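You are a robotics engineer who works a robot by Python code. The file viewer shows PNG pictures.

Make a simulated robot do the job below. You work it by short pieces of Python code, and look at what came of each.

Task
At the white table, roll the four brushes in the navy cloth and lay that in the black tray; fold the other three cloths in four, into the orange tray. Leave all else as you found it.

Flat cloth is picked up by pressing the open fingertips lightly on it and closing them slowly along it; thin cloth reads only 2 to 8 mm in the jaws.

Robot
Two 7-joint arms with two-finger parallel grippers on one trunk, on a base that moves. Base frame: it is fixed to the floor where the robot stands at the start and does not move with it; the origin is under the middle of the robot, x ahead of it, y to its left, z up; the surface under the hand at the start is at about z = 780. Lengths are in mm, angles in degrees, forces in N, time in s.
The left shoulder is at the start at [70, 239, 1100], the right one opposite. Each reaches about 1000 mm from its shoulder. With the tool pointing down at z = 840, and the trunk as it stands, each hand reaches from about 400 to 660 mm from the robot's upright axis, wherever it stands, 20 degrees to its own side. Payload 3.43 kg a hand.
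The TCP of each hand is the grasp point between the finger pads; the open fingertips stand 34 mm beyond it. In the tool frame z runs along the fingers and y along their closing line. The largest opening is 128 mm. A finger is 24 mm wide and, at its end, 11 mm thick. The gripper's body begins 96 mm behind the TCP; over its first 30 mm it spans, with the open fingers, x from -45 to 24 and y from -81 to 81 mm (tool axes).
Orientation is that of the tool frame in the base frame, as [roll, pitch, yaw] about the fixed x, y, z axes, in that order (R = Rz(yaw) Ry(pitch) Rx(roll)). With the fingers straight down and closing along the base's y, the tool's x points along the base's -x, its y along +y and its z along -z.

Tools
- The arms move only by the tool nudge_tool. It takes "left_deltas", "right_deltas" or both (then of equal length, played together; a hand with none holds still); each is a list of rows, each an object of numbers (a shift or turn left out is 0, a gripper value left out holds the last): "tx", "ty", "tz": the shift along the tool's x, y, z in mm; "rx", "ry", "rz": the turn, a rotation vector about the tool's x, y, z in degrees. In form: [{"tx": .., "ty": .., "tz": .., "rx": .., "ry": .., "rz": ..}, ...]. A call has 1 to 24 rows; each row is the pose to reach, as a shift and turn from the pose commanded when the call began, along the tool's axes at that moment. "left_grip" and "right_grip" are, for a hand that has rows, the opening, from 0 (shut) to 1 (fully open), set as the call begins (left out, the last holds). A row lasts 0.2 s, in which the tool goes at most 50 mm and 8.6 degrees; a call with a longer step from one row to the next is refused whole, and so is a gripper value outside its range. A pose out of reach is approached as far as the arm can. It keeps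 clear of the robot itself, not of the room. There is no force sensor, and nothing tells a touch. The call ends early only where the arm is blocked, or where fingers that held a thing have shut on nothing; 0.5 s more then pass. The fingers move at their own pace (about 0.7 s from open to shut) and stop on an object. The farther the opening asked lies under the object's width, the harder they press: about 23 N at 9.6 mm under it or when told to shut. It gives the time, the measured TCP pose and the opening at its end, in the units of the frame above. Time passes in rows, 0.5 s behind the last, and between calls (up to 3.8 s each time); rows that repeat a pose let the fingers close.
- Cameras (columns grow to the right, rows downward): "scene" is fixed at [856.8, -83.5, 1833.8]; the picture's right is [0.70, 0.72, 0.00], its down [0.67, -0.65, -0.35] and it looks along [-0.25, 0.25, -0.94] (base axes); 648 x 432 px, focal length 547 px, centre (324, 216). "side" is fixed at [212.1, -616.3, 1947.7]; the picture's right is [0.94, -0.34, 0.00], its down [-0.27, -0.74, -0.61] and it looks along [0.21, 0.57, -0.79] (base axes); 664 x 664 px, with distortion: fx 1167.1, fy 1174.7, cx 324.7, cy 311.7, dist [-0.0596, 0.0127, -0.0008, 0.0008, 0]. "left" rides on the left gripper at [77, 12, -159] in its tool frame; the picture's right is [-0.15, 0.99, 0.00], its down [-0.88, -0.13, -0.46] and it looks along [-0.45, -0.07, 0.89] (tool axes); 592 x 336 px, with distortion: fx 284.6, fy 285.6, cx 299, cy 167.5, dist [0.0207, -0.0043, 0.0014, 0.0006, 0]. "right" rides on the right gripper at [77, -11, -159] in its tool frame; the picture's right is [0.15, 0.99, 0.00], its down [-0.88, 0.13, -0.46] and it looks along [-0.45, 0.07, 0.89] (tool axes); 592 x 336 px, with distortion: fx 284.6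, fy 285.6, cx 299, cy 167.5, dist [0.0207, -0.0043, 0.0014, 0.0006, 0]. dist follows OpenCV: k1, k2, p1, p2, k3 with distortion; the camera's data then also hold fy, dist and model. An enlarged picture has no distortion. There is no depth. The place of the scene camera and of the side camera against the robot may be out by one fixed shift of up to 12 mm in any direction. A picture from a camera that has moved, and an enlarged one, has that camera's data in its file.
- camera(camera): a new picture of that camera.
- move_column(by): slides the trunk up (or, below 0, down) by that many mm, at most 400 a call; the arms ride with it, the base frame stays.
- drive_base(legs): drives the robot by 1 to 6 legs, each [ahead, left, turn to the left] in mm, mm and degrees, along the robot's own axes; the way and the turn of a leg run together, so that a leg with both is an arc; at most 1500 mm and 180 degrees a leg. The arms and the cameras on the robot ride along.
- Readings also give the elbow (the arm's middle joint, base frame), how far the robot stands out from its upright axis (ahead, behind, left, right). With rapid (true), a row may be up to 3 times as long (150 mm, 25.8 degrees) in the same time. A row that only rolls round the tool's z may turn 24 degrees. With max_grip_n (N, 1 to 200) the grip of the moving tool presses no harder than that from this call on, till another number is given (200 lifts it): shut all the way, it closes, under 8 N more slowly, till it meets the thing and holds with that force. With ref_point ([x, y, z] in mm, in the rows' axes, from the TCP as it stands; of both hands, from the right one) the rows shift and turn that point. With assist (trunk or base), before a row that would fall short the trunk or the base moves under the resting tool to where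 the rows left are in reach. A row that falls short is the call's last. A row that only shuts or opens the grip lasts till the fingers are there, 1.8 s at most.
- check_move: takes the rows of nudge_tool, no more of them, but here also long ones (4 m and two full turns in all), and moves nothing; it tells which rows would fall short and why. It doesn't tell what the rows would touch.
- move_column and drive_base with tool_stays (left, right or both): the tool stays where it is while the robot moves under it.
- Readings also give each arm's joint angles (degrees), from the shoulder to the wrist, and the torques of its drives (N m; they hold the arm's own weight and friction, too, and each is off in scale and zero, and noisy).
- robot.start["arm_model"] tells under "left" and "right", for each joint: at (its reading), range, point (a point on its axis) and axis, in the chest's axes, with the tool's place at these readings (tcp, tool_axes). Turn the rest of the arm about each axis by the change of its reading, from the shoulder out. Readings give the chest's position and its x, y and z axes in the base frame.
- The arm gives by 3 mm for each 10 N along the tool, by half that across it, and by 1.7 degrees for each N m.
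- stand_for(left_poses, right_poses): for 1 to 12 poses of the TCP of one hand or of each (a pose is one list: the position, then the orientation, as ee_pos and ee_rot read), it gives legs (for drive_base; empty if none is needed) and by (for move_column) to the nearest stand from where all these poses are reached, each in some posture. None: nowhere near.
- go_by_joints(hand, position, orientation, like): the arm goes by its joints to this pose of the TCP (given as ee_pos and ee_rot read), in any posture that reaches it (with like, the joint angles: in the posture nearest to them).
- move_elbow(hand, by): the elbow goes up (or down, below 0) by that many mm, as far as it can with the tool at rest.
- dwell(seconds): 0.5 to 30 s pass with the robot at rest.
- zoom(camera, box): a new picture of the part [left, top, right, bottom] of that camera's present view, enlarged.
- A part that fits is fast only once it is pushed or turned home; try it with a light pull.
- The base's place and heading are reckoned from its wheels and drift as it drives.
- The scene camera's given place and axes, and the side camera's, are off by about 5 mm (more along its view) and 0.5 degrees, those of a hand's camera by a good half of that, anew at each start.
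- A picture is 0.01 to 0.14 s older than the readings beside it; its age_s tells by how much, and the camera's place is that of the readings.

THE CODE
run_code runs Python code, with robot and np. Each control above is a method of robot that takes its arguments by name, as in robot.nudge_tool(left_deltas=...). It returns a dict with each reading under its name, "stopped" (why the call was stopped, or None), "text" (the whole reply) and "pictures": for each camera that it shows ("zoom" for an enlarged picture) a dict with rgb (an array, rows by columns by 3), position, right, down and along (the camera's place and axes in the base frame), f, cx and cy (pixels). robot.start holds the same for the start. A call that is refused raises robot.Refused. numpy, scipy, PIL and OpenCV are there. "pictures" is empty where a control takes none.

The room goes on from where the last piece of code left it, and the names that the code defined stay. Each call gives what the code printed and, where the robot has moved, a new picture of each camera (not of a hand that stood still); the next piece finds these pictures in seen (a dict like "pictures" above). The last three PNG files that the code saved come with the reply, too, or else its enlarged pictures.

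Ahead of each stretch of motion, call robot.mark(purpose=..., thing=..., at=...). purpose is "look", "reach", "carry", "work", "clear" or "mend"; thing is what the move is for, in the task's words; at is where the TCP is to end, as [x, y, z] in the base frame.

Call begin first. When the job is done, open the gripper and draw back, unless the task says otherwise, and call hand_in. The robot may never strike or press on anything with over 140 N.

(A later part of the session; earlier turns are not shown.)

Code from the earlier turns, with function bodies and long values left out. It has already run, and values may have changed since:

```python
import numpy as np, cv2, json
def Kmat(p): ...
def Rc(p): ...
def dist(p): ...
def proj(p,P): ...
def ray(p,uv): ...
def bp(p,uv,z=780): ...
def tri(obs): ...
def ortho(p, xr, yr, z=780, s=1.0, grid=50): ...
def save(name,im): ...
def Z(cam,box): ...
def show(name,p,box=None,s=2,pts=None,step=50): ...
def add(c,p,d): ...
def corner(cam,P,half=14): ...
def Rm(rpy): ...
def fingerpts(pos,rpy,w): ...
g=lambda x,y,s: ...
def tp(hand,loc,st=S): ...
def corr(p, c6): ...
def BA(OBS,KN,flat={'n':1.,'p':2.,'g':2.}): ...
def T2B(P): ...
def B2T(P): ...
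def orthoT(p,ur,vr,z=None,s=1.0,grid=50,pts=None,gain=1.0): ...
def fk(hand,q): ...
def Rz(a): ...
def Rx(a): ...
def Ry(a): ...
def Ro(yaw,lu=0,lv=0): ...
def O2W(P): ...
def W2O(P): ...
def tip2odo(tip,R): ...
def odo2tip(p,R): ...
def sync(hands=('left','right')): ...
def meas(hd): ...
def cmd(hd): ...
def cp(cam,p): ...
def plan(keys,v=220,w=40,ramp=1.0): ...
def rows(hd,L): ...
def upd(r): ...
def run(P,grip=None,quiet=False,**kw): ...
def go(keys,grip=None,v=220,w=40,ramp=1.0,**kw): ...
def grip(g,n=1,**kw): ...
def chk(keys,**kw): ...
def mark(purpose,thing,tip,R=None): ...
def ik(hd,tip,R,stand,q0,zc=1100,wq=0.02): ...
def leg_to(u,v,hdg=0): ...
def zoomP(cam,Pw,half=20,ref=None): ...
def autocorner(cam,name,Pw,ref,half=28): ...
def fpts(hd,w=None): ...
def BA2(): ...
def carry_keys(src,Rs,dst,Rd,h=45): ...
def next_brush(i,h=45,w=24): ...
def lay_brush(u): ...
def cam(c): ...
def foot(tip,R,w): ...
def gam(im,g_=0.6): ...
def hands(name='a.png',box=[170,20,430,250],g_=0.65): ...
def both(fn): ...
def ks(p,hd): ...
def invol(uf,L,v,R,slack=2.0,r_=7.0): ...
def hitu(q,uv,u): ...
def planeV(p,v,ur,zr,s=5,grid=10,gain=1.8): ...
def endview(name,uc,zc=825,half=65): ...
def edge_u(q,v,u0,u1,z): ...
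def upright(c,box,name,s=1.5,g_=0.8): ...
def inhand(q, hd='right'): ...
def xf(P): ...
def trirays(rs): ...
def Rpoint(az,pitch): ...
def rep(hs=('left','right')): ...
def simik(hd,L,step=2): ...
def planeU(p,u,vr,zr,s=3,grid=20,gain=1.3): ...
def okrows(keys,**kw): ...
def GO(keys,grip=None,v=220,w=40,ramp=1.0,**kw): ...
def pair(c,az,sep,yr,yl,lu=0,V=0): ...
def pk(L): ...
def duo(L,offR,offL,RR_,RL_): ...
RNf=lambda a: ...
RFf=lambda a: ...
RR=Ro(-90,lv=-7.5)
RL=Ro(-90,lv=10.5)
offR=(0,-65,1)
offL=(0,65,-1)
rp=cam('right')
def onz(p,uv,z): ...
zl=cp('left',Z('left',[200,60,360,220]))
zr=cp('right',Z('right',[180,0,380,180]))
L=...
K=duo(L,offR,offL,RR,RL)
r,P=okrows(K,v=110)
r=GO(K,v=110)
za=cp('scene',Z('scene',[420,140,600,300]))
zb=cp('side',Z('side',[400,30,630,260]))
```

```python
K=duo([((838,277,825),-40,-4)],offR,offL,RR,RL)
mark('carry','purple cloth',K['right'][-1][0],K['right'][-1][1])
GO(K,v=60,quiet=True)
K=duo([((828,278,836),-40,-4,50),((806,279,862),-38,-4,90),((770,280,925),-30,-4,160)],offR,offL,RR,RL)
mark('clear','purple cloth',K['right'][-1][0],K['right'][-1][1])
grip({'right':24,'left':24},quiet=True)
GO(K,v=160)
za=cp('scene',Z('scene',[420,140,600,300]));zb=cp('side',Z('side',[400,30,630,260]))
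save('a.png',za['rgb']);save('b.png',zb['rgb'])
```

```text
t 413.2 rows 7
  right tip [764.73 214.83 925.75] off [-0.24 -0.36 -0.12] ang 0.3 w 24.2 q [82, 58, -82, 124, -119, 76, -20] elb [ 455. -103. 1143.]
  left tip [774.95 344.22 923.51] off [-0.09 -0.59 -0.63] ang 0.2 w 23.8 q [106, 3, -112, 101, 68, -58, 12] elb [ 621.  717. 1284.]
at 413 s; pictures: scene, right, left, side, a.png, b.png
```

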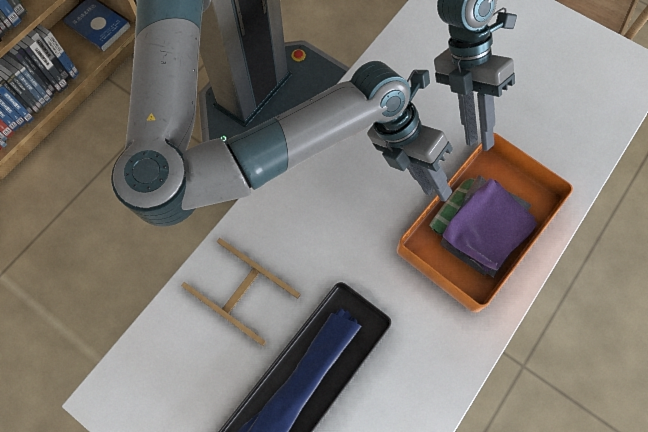

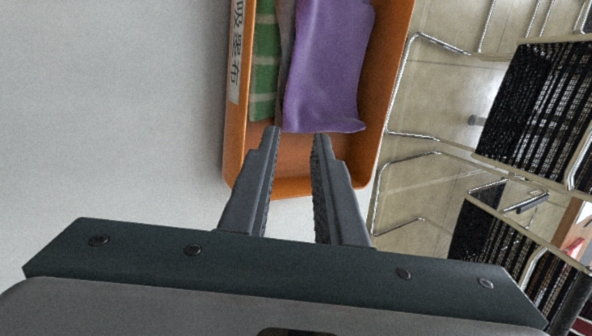

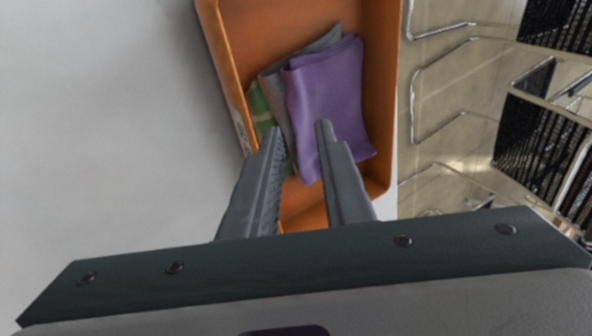

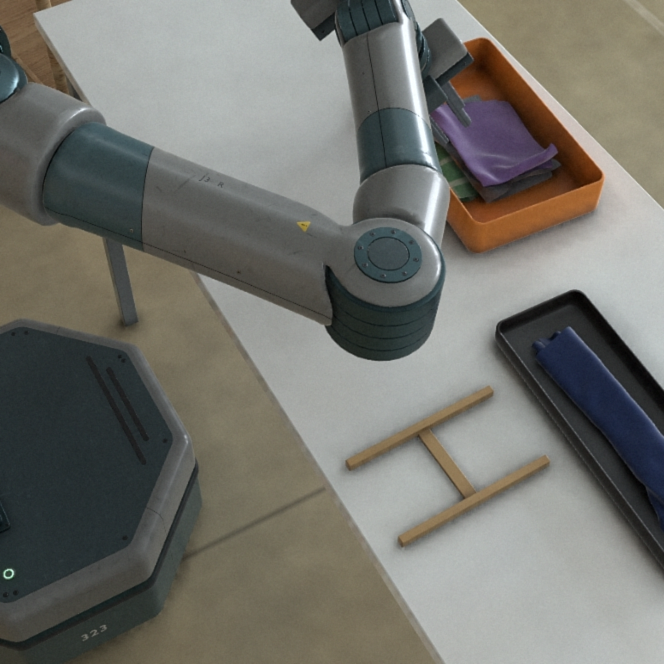

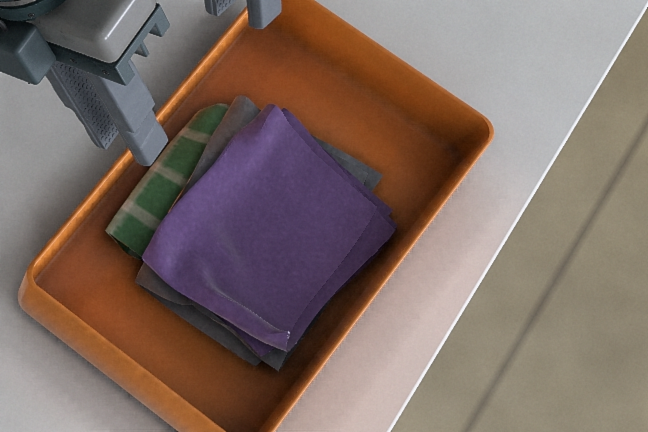

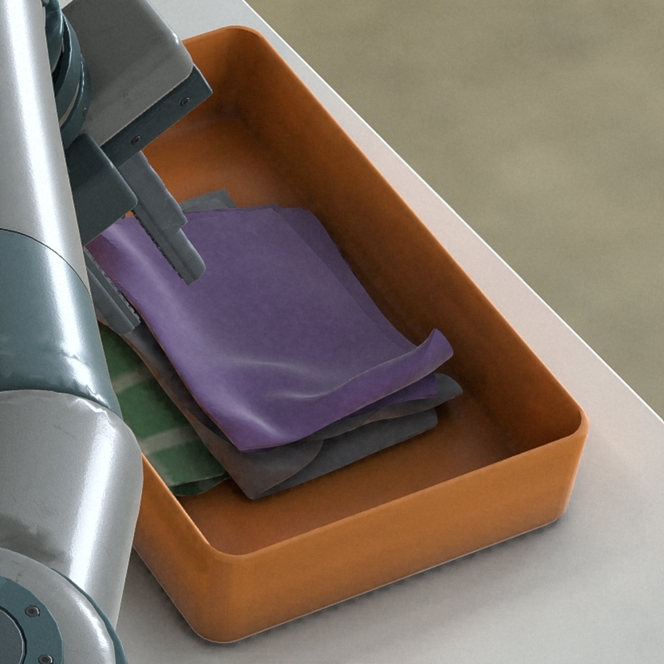

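```python
zr=cp('right',Z('right',[230,0,430,150]));zl=cp('left',Z('left',[230,10,410,200]))
za2=cp('scene',Z('scene',[435,170,555,290]));zb2=cp('side',Z('side',[430,80,580,220]))
save('a.png',np.hstack([gam(zl['rgb'],0.6),gam(zr['rgb'],0.6)]));save('b.png',gam(za2['rgb'],0.6));save('c.png',gam(zb2['rgb'],0.6))
```

```text
at 413 s; pictures: a.png, b.png, c.png
```

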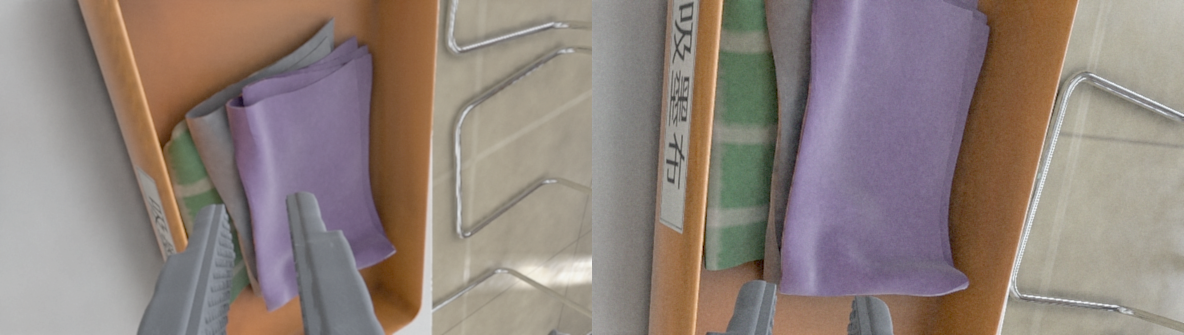

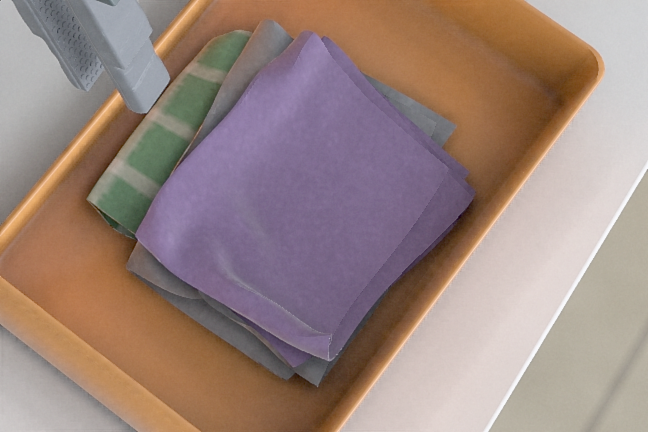

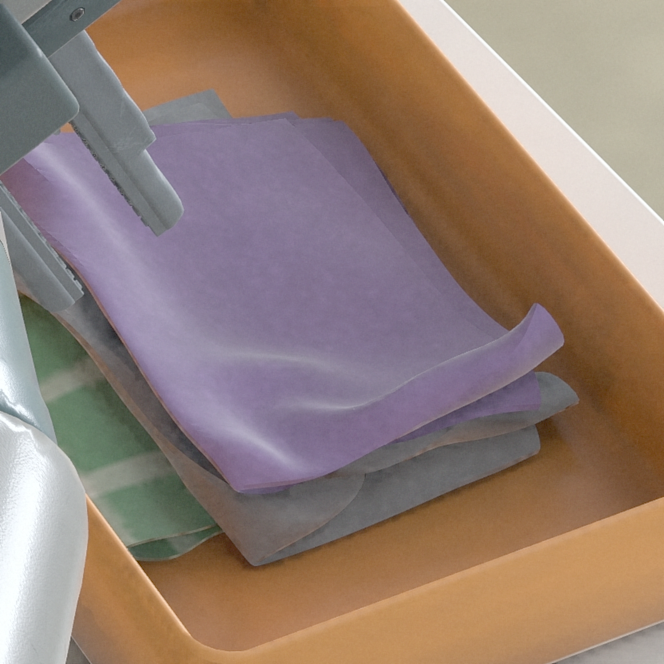

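```python
def T3(o):
    X,e=tri(o);return B2T(X).round(0),np.round(e,1)
print('curl top',T3([(za2,(331,335)),(zb2,(536,304)),(zr,(968-592,278))]))
print('curl out',T3([(za2,(330,360)),(zb2,(563,342)),(zr,(966-592,288))]))
print('near right',T3([(za2,(135,236)),(zb2,(238,491)),(zr,(781-592,292))]))
print('near left',T3([(za2,(305,32)),(zl,(227,103))]))
print('far left top',T3([(za2,(449,170)),(zb2,(287,120)),(zl,(355,60))]))
print('far left bottom',T3([(za2,(475,193)),(zb2,(345,122)),(zl,(371,55))]))
```

```text
curl top (array([924., 201., 834.]), array([0.3, 0.3, 0.2]))
curl out (array([931., 192., 825.]), array([0.8, 2.3, 1.7]))
near right (array([812., 194., 816.]), array([0.4, 0.3, 0.1]))
near left (array([825., 355., 816.]), array([0.9, 0.9]))
far left top (array([933., 339., 797.]), array([0.7, 1.2, 0.7]))
far left bottom (array([952., 335., 792.]), array([2.8, 2.3, 0.7]))
at 413 s; pictures: none, as the robot has not moved
```

```python
def RS(lu,lv): return Rz(-4)@Ry(lu)@Ro(-90,lv=lv)
K={'right':[((862,232,878),RS(-18,-12),170),((901,226,836),RS(-10,-16),110),((903,204,819),RS(-9,-17),55),((903,184,813),RS(-9,-17),45),((898,176,840),RS(-10,-16),80),((800,180,940),RS(-16,-10),170)]}
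def RLf(lu,lv,rz): return Rz(rz)@Ry(lu)@Ro(-90,lv=lv)
K['left']=[((735,440,950),RLf(-22,9,-2)),((712,490,956),RLf(-18,8,0)),((704,508,958),RLf(-17,7,0)),((698,522,959),RLf(-16,7,0)),((692,536,960),RLf(-15,6,0)),((660,600,965),RLf(-10,4,0))]
r,P=okrows(K,v=200)
print(r['text'],len(P['right']))
for hd in ('right','left'): simik(hd,P[hd],3)
print(RS(-9,-17)[:,2],RS(-9,-17)[:,1])
```

```text
every row is in reach 19
right 0 [  82   56  -82  120 -117   75  -22] elb [ 470.  -94. 1140.] err 0.0
right 3 [  80   46  -81   93 -103   71  -40] elb [ 523.  -42. 1123.] err 0.0
right 6 [ 77  39 -79  73 -93  72 -56] elb [ 551.   -1. 1101.] err 0.0
right 9 [ 75  40 -79  69 -91  71 -61] elb [ 546.   -6. 1093.] err 0.0
right 12 [ 76  42 -78  69 -91  72 -62] elb [ 538.  -18. 1097.] err 0.0
right 15 [ 81  48 -79  85 -94  76 -52] elb [ 512.  -55. 1132.] err 0.0
right 18 [ 84  55 -78 104 -98  80 -39] elb [ 477.  -89. 1153.] err 0.0
left 0 [ 107    5 -112  102   70  -58   10] elb [ 620.  727. 1288.] err 0.0
left 3 [ 111   15 -112  111   79  -60    7] elb [ 604.  801. 1314.] err 0.0
left 6 [ 113   21 -112  116   84  -62    6] elb [ 590.  845. 1323.] err 0.0
left 9 [ 113   23 -112  118   86  -63    5] elb [ 583.  859. 1326.] err 0.0
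left 12 [ 114   25 -113  119   87  -63    3] elb [ 576.  877. 1328.] err 0.0
left 15 [ 115   30 -113  122   91  -65    0] elb [ 560.  907. 1331.] err 0.0
left 18 [ 116   34 -114  124   94  -66   -3] elb [ 545.  934. 1331.] err 0.0
[ 0.17  0.28 -0.94] [ 0.99 -0.07  0.16]
at 413 s; pictures: scene, side
```

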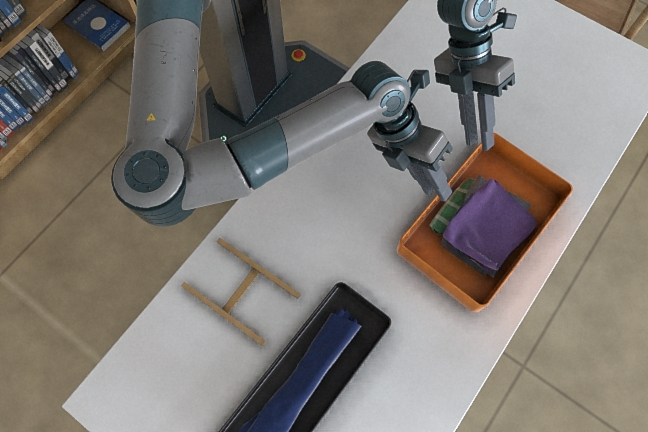

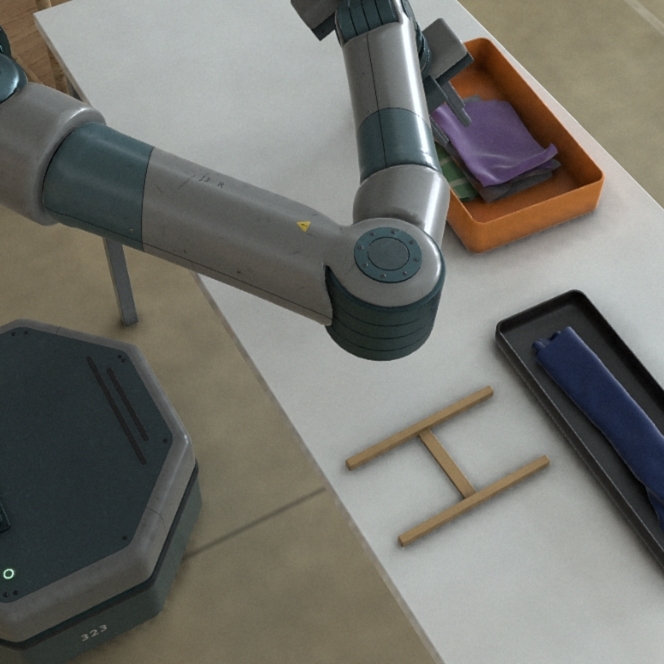

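```python
K['right'][2]=((903,204,821),RS(-9,-17),55);K['right'][3]=((903,183,815),RS(-9,-17),45)
mark('work','purple cloth',K['right'][3][0],K['right'][3][1])
K1={h:K[h][:4] for h in K};K2={h:K[h][4:] for h in K}
GO(K1,grip={'left':128},v=200,quiet=True)
mark('clear','purple cloth',K['right'][-1][0],K['right'][-1][1])
GO(K2,v=200)
zr=cp('right',Z('right',[230,0,430,150]))
za2=cp('scene',Z('scene',[435,170,555,290]));zb2=cp('side',Z('side',[430,80,580,220]))
save('a.png',gam(zr['rgb'],0.6));save('b.png',gam(za2['rgb'],0.6));save('c.png',gam(zb2['rgb'],0.6))
```

```text
t 418.4 rows 7
  right tip [800.46 180.35 940.06] off [0.46 0.35 0.06] ang 0.3 w 24.2 q [85, 56, -80, 105, -98, 79, -38] elb [ 474.  -91. 1160.]
  left tip [660.45 599.76 965.  ] off [ 0.45 -0.24 -0.  ] ang 0.2 w 127.6 q [117, 34, -114, 125, 94, -67, -2] elb [ 544.  937. 1332.]
at 418 s; pictures: scene, right, left, side, a.png, b.png, c.png
```

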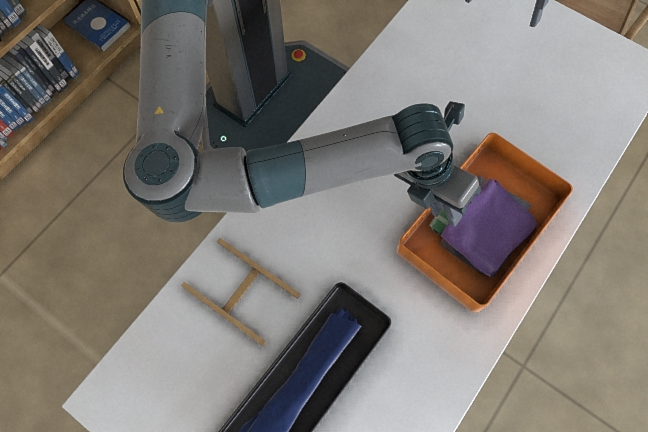

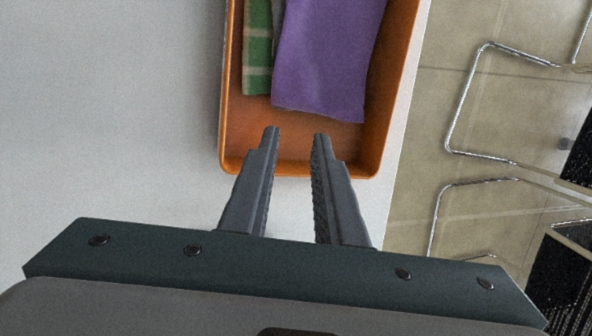

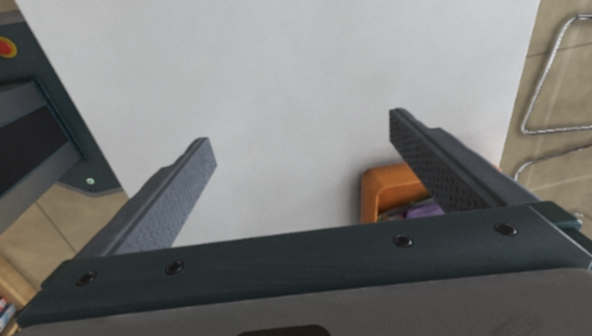

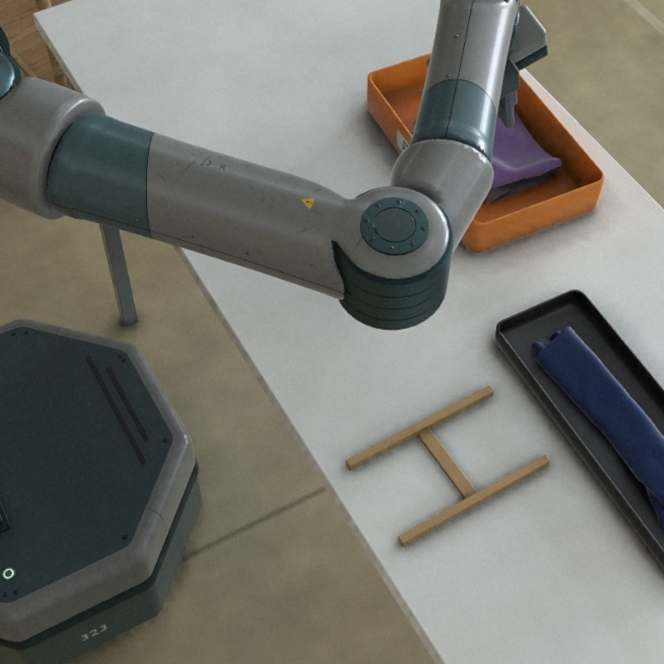

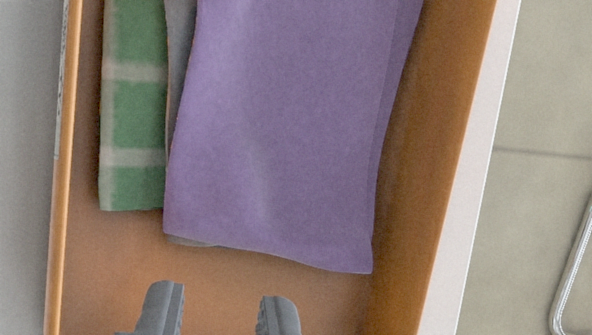

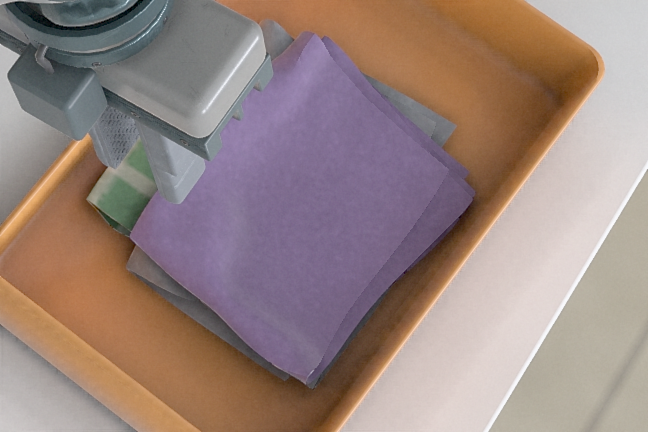

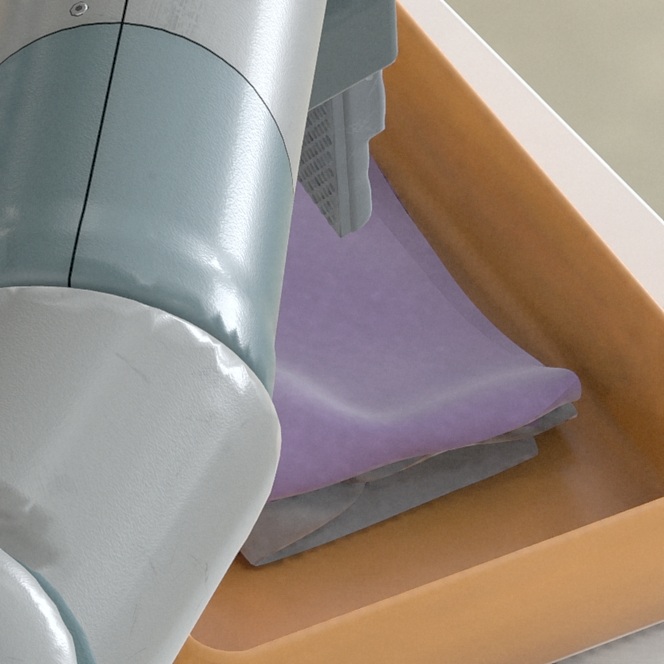

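```python
K={'right':[((650,200,975),RS(-8,-5))]}
mark('clear','purple cloth',K['right'][-1][0],K['right'][-1][1])
GO(K,grip={'right':128},v=200)
za2=cp('scene',Z('scene',[390,120,590,320]));zb2=cp('side',Z('side',[480,260,664,664]));zc=cp('scene',Z('scene',[160,220,420,432]))
save('a.png',gam(za2['rgb'],0.7));save('b.png',gam(zb2['rgb'],0.6));save('c.png',gam(zc['rgb'],0.6))
```

```text
t 419.9 rows 5
  right tip [649.89 200.24 974.5 ] off [-0.11  0.24 -0.5 ] ang 0.4 w 128.0 q [91, 61, -79, 127, -89, 91, -20] elb [ 444. -112. 1186.]
at 420 s; pictures: scene, right, side, a.png, b.png, c.png
```

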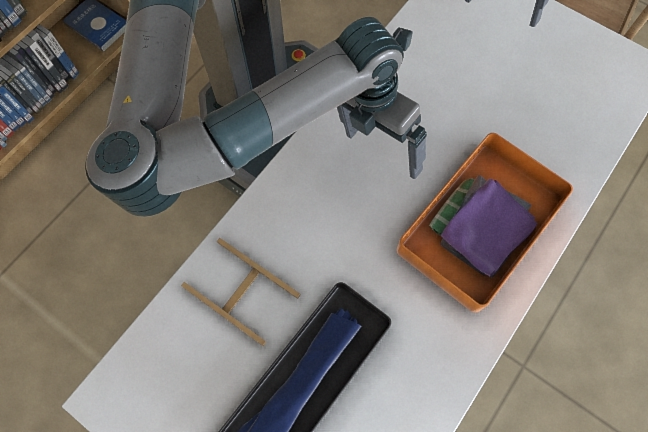

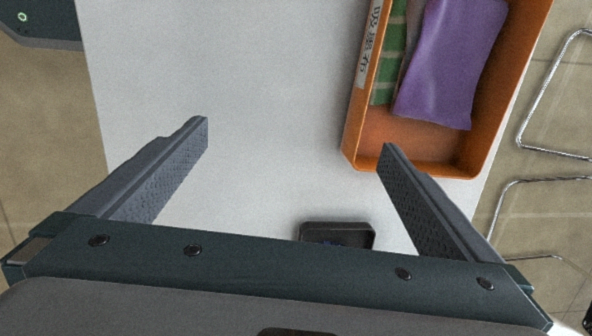

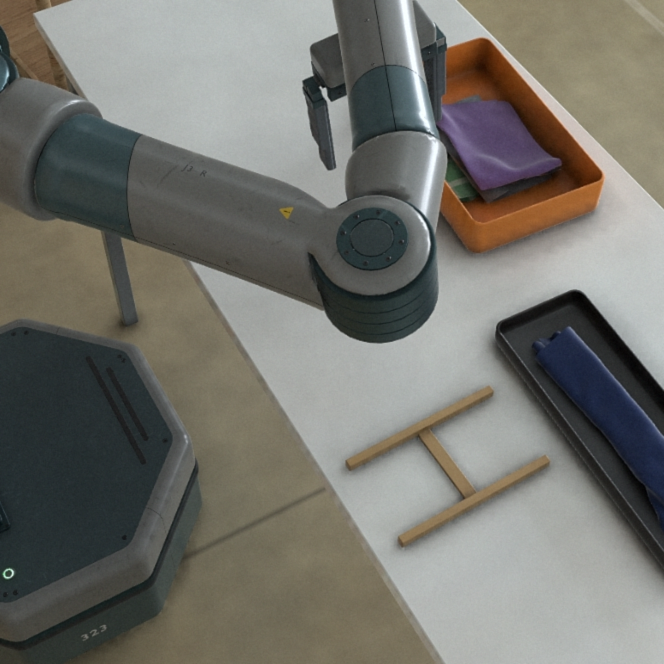

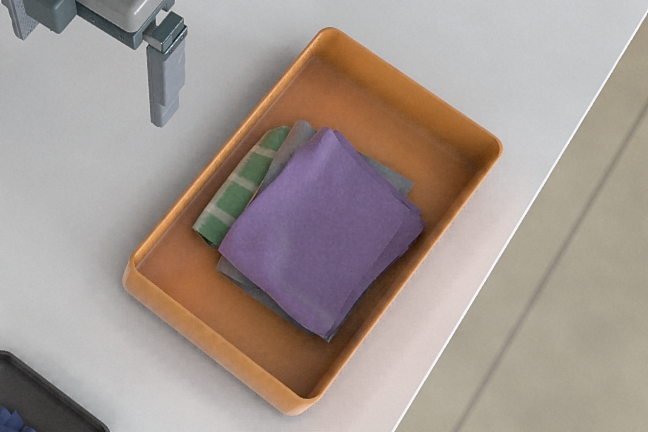

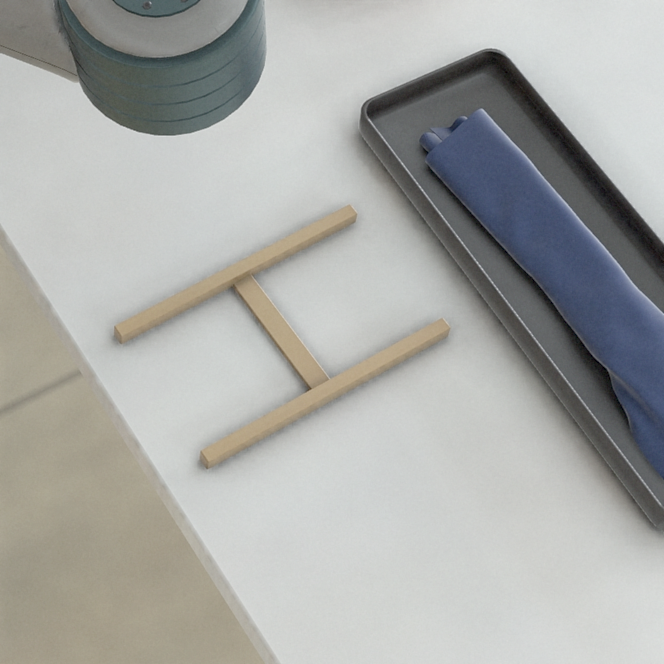

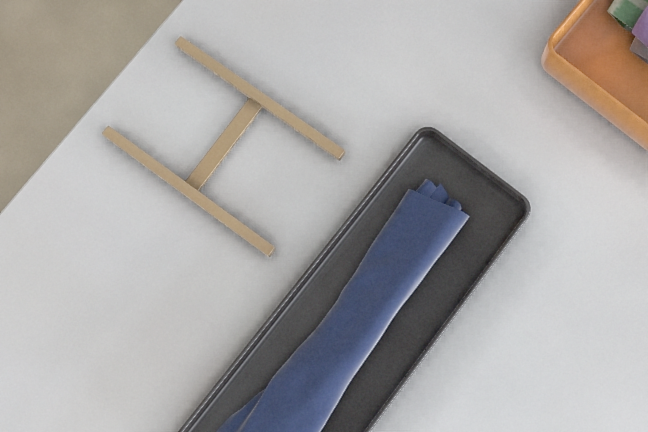

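```python
s0=robot.start['pictures']['scene']['rgb'];s1=cam('scene')['rgb']
d0=robot.start['pictures']['side']['rgb'];d1=cam('side')['rgb']
save('a.png',np.hstack([s0,((s0.astype(float)+s1)/2).astype(np.uint8)]))
save('b.png',np.hstack([d0,((d0.astype(float)+d1)/2).astype(np.uint8)]))
```

```text
at 420 s; pictures: a.png, b.png
```

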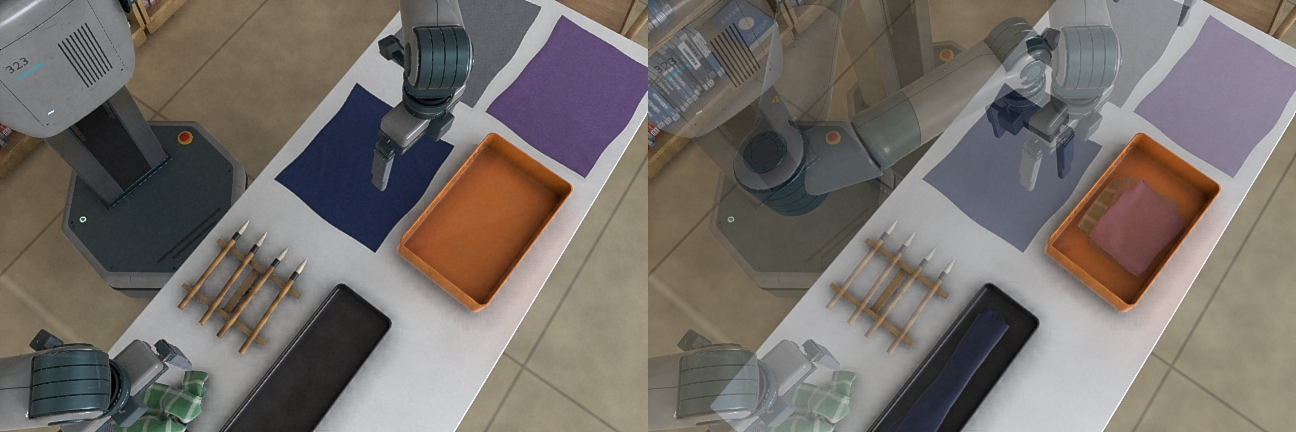

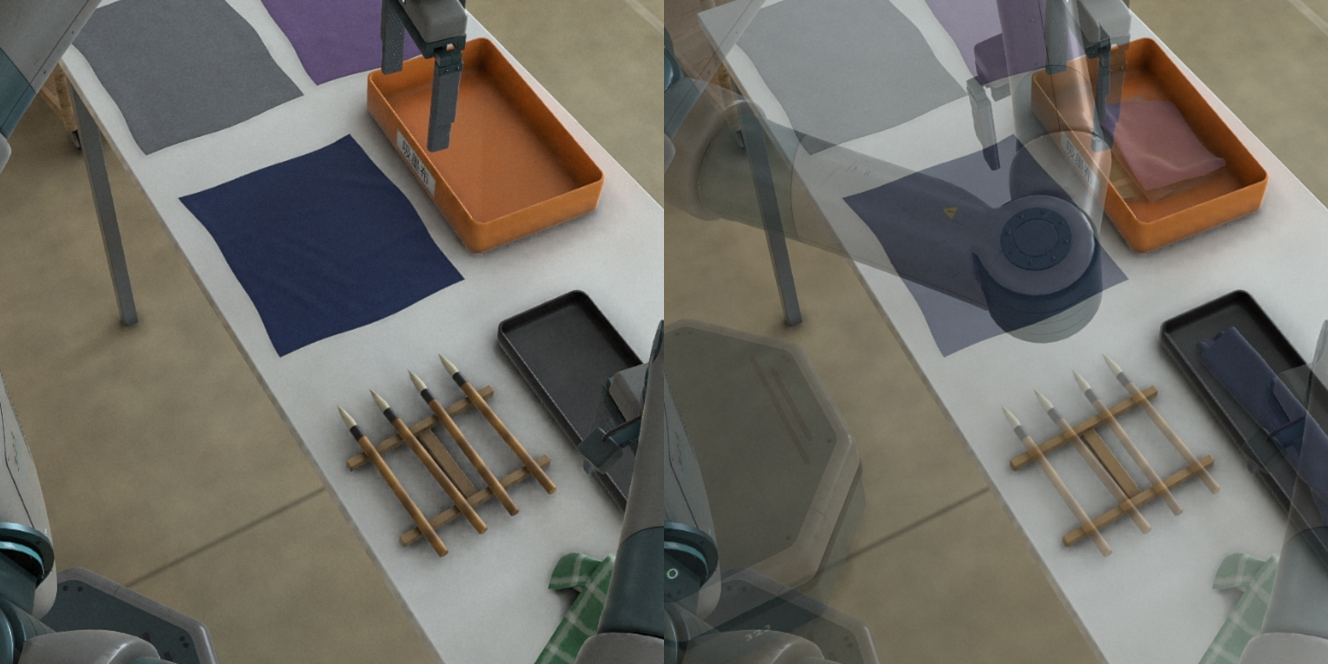

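Request:
hand_in()

```text
Handed in.
```

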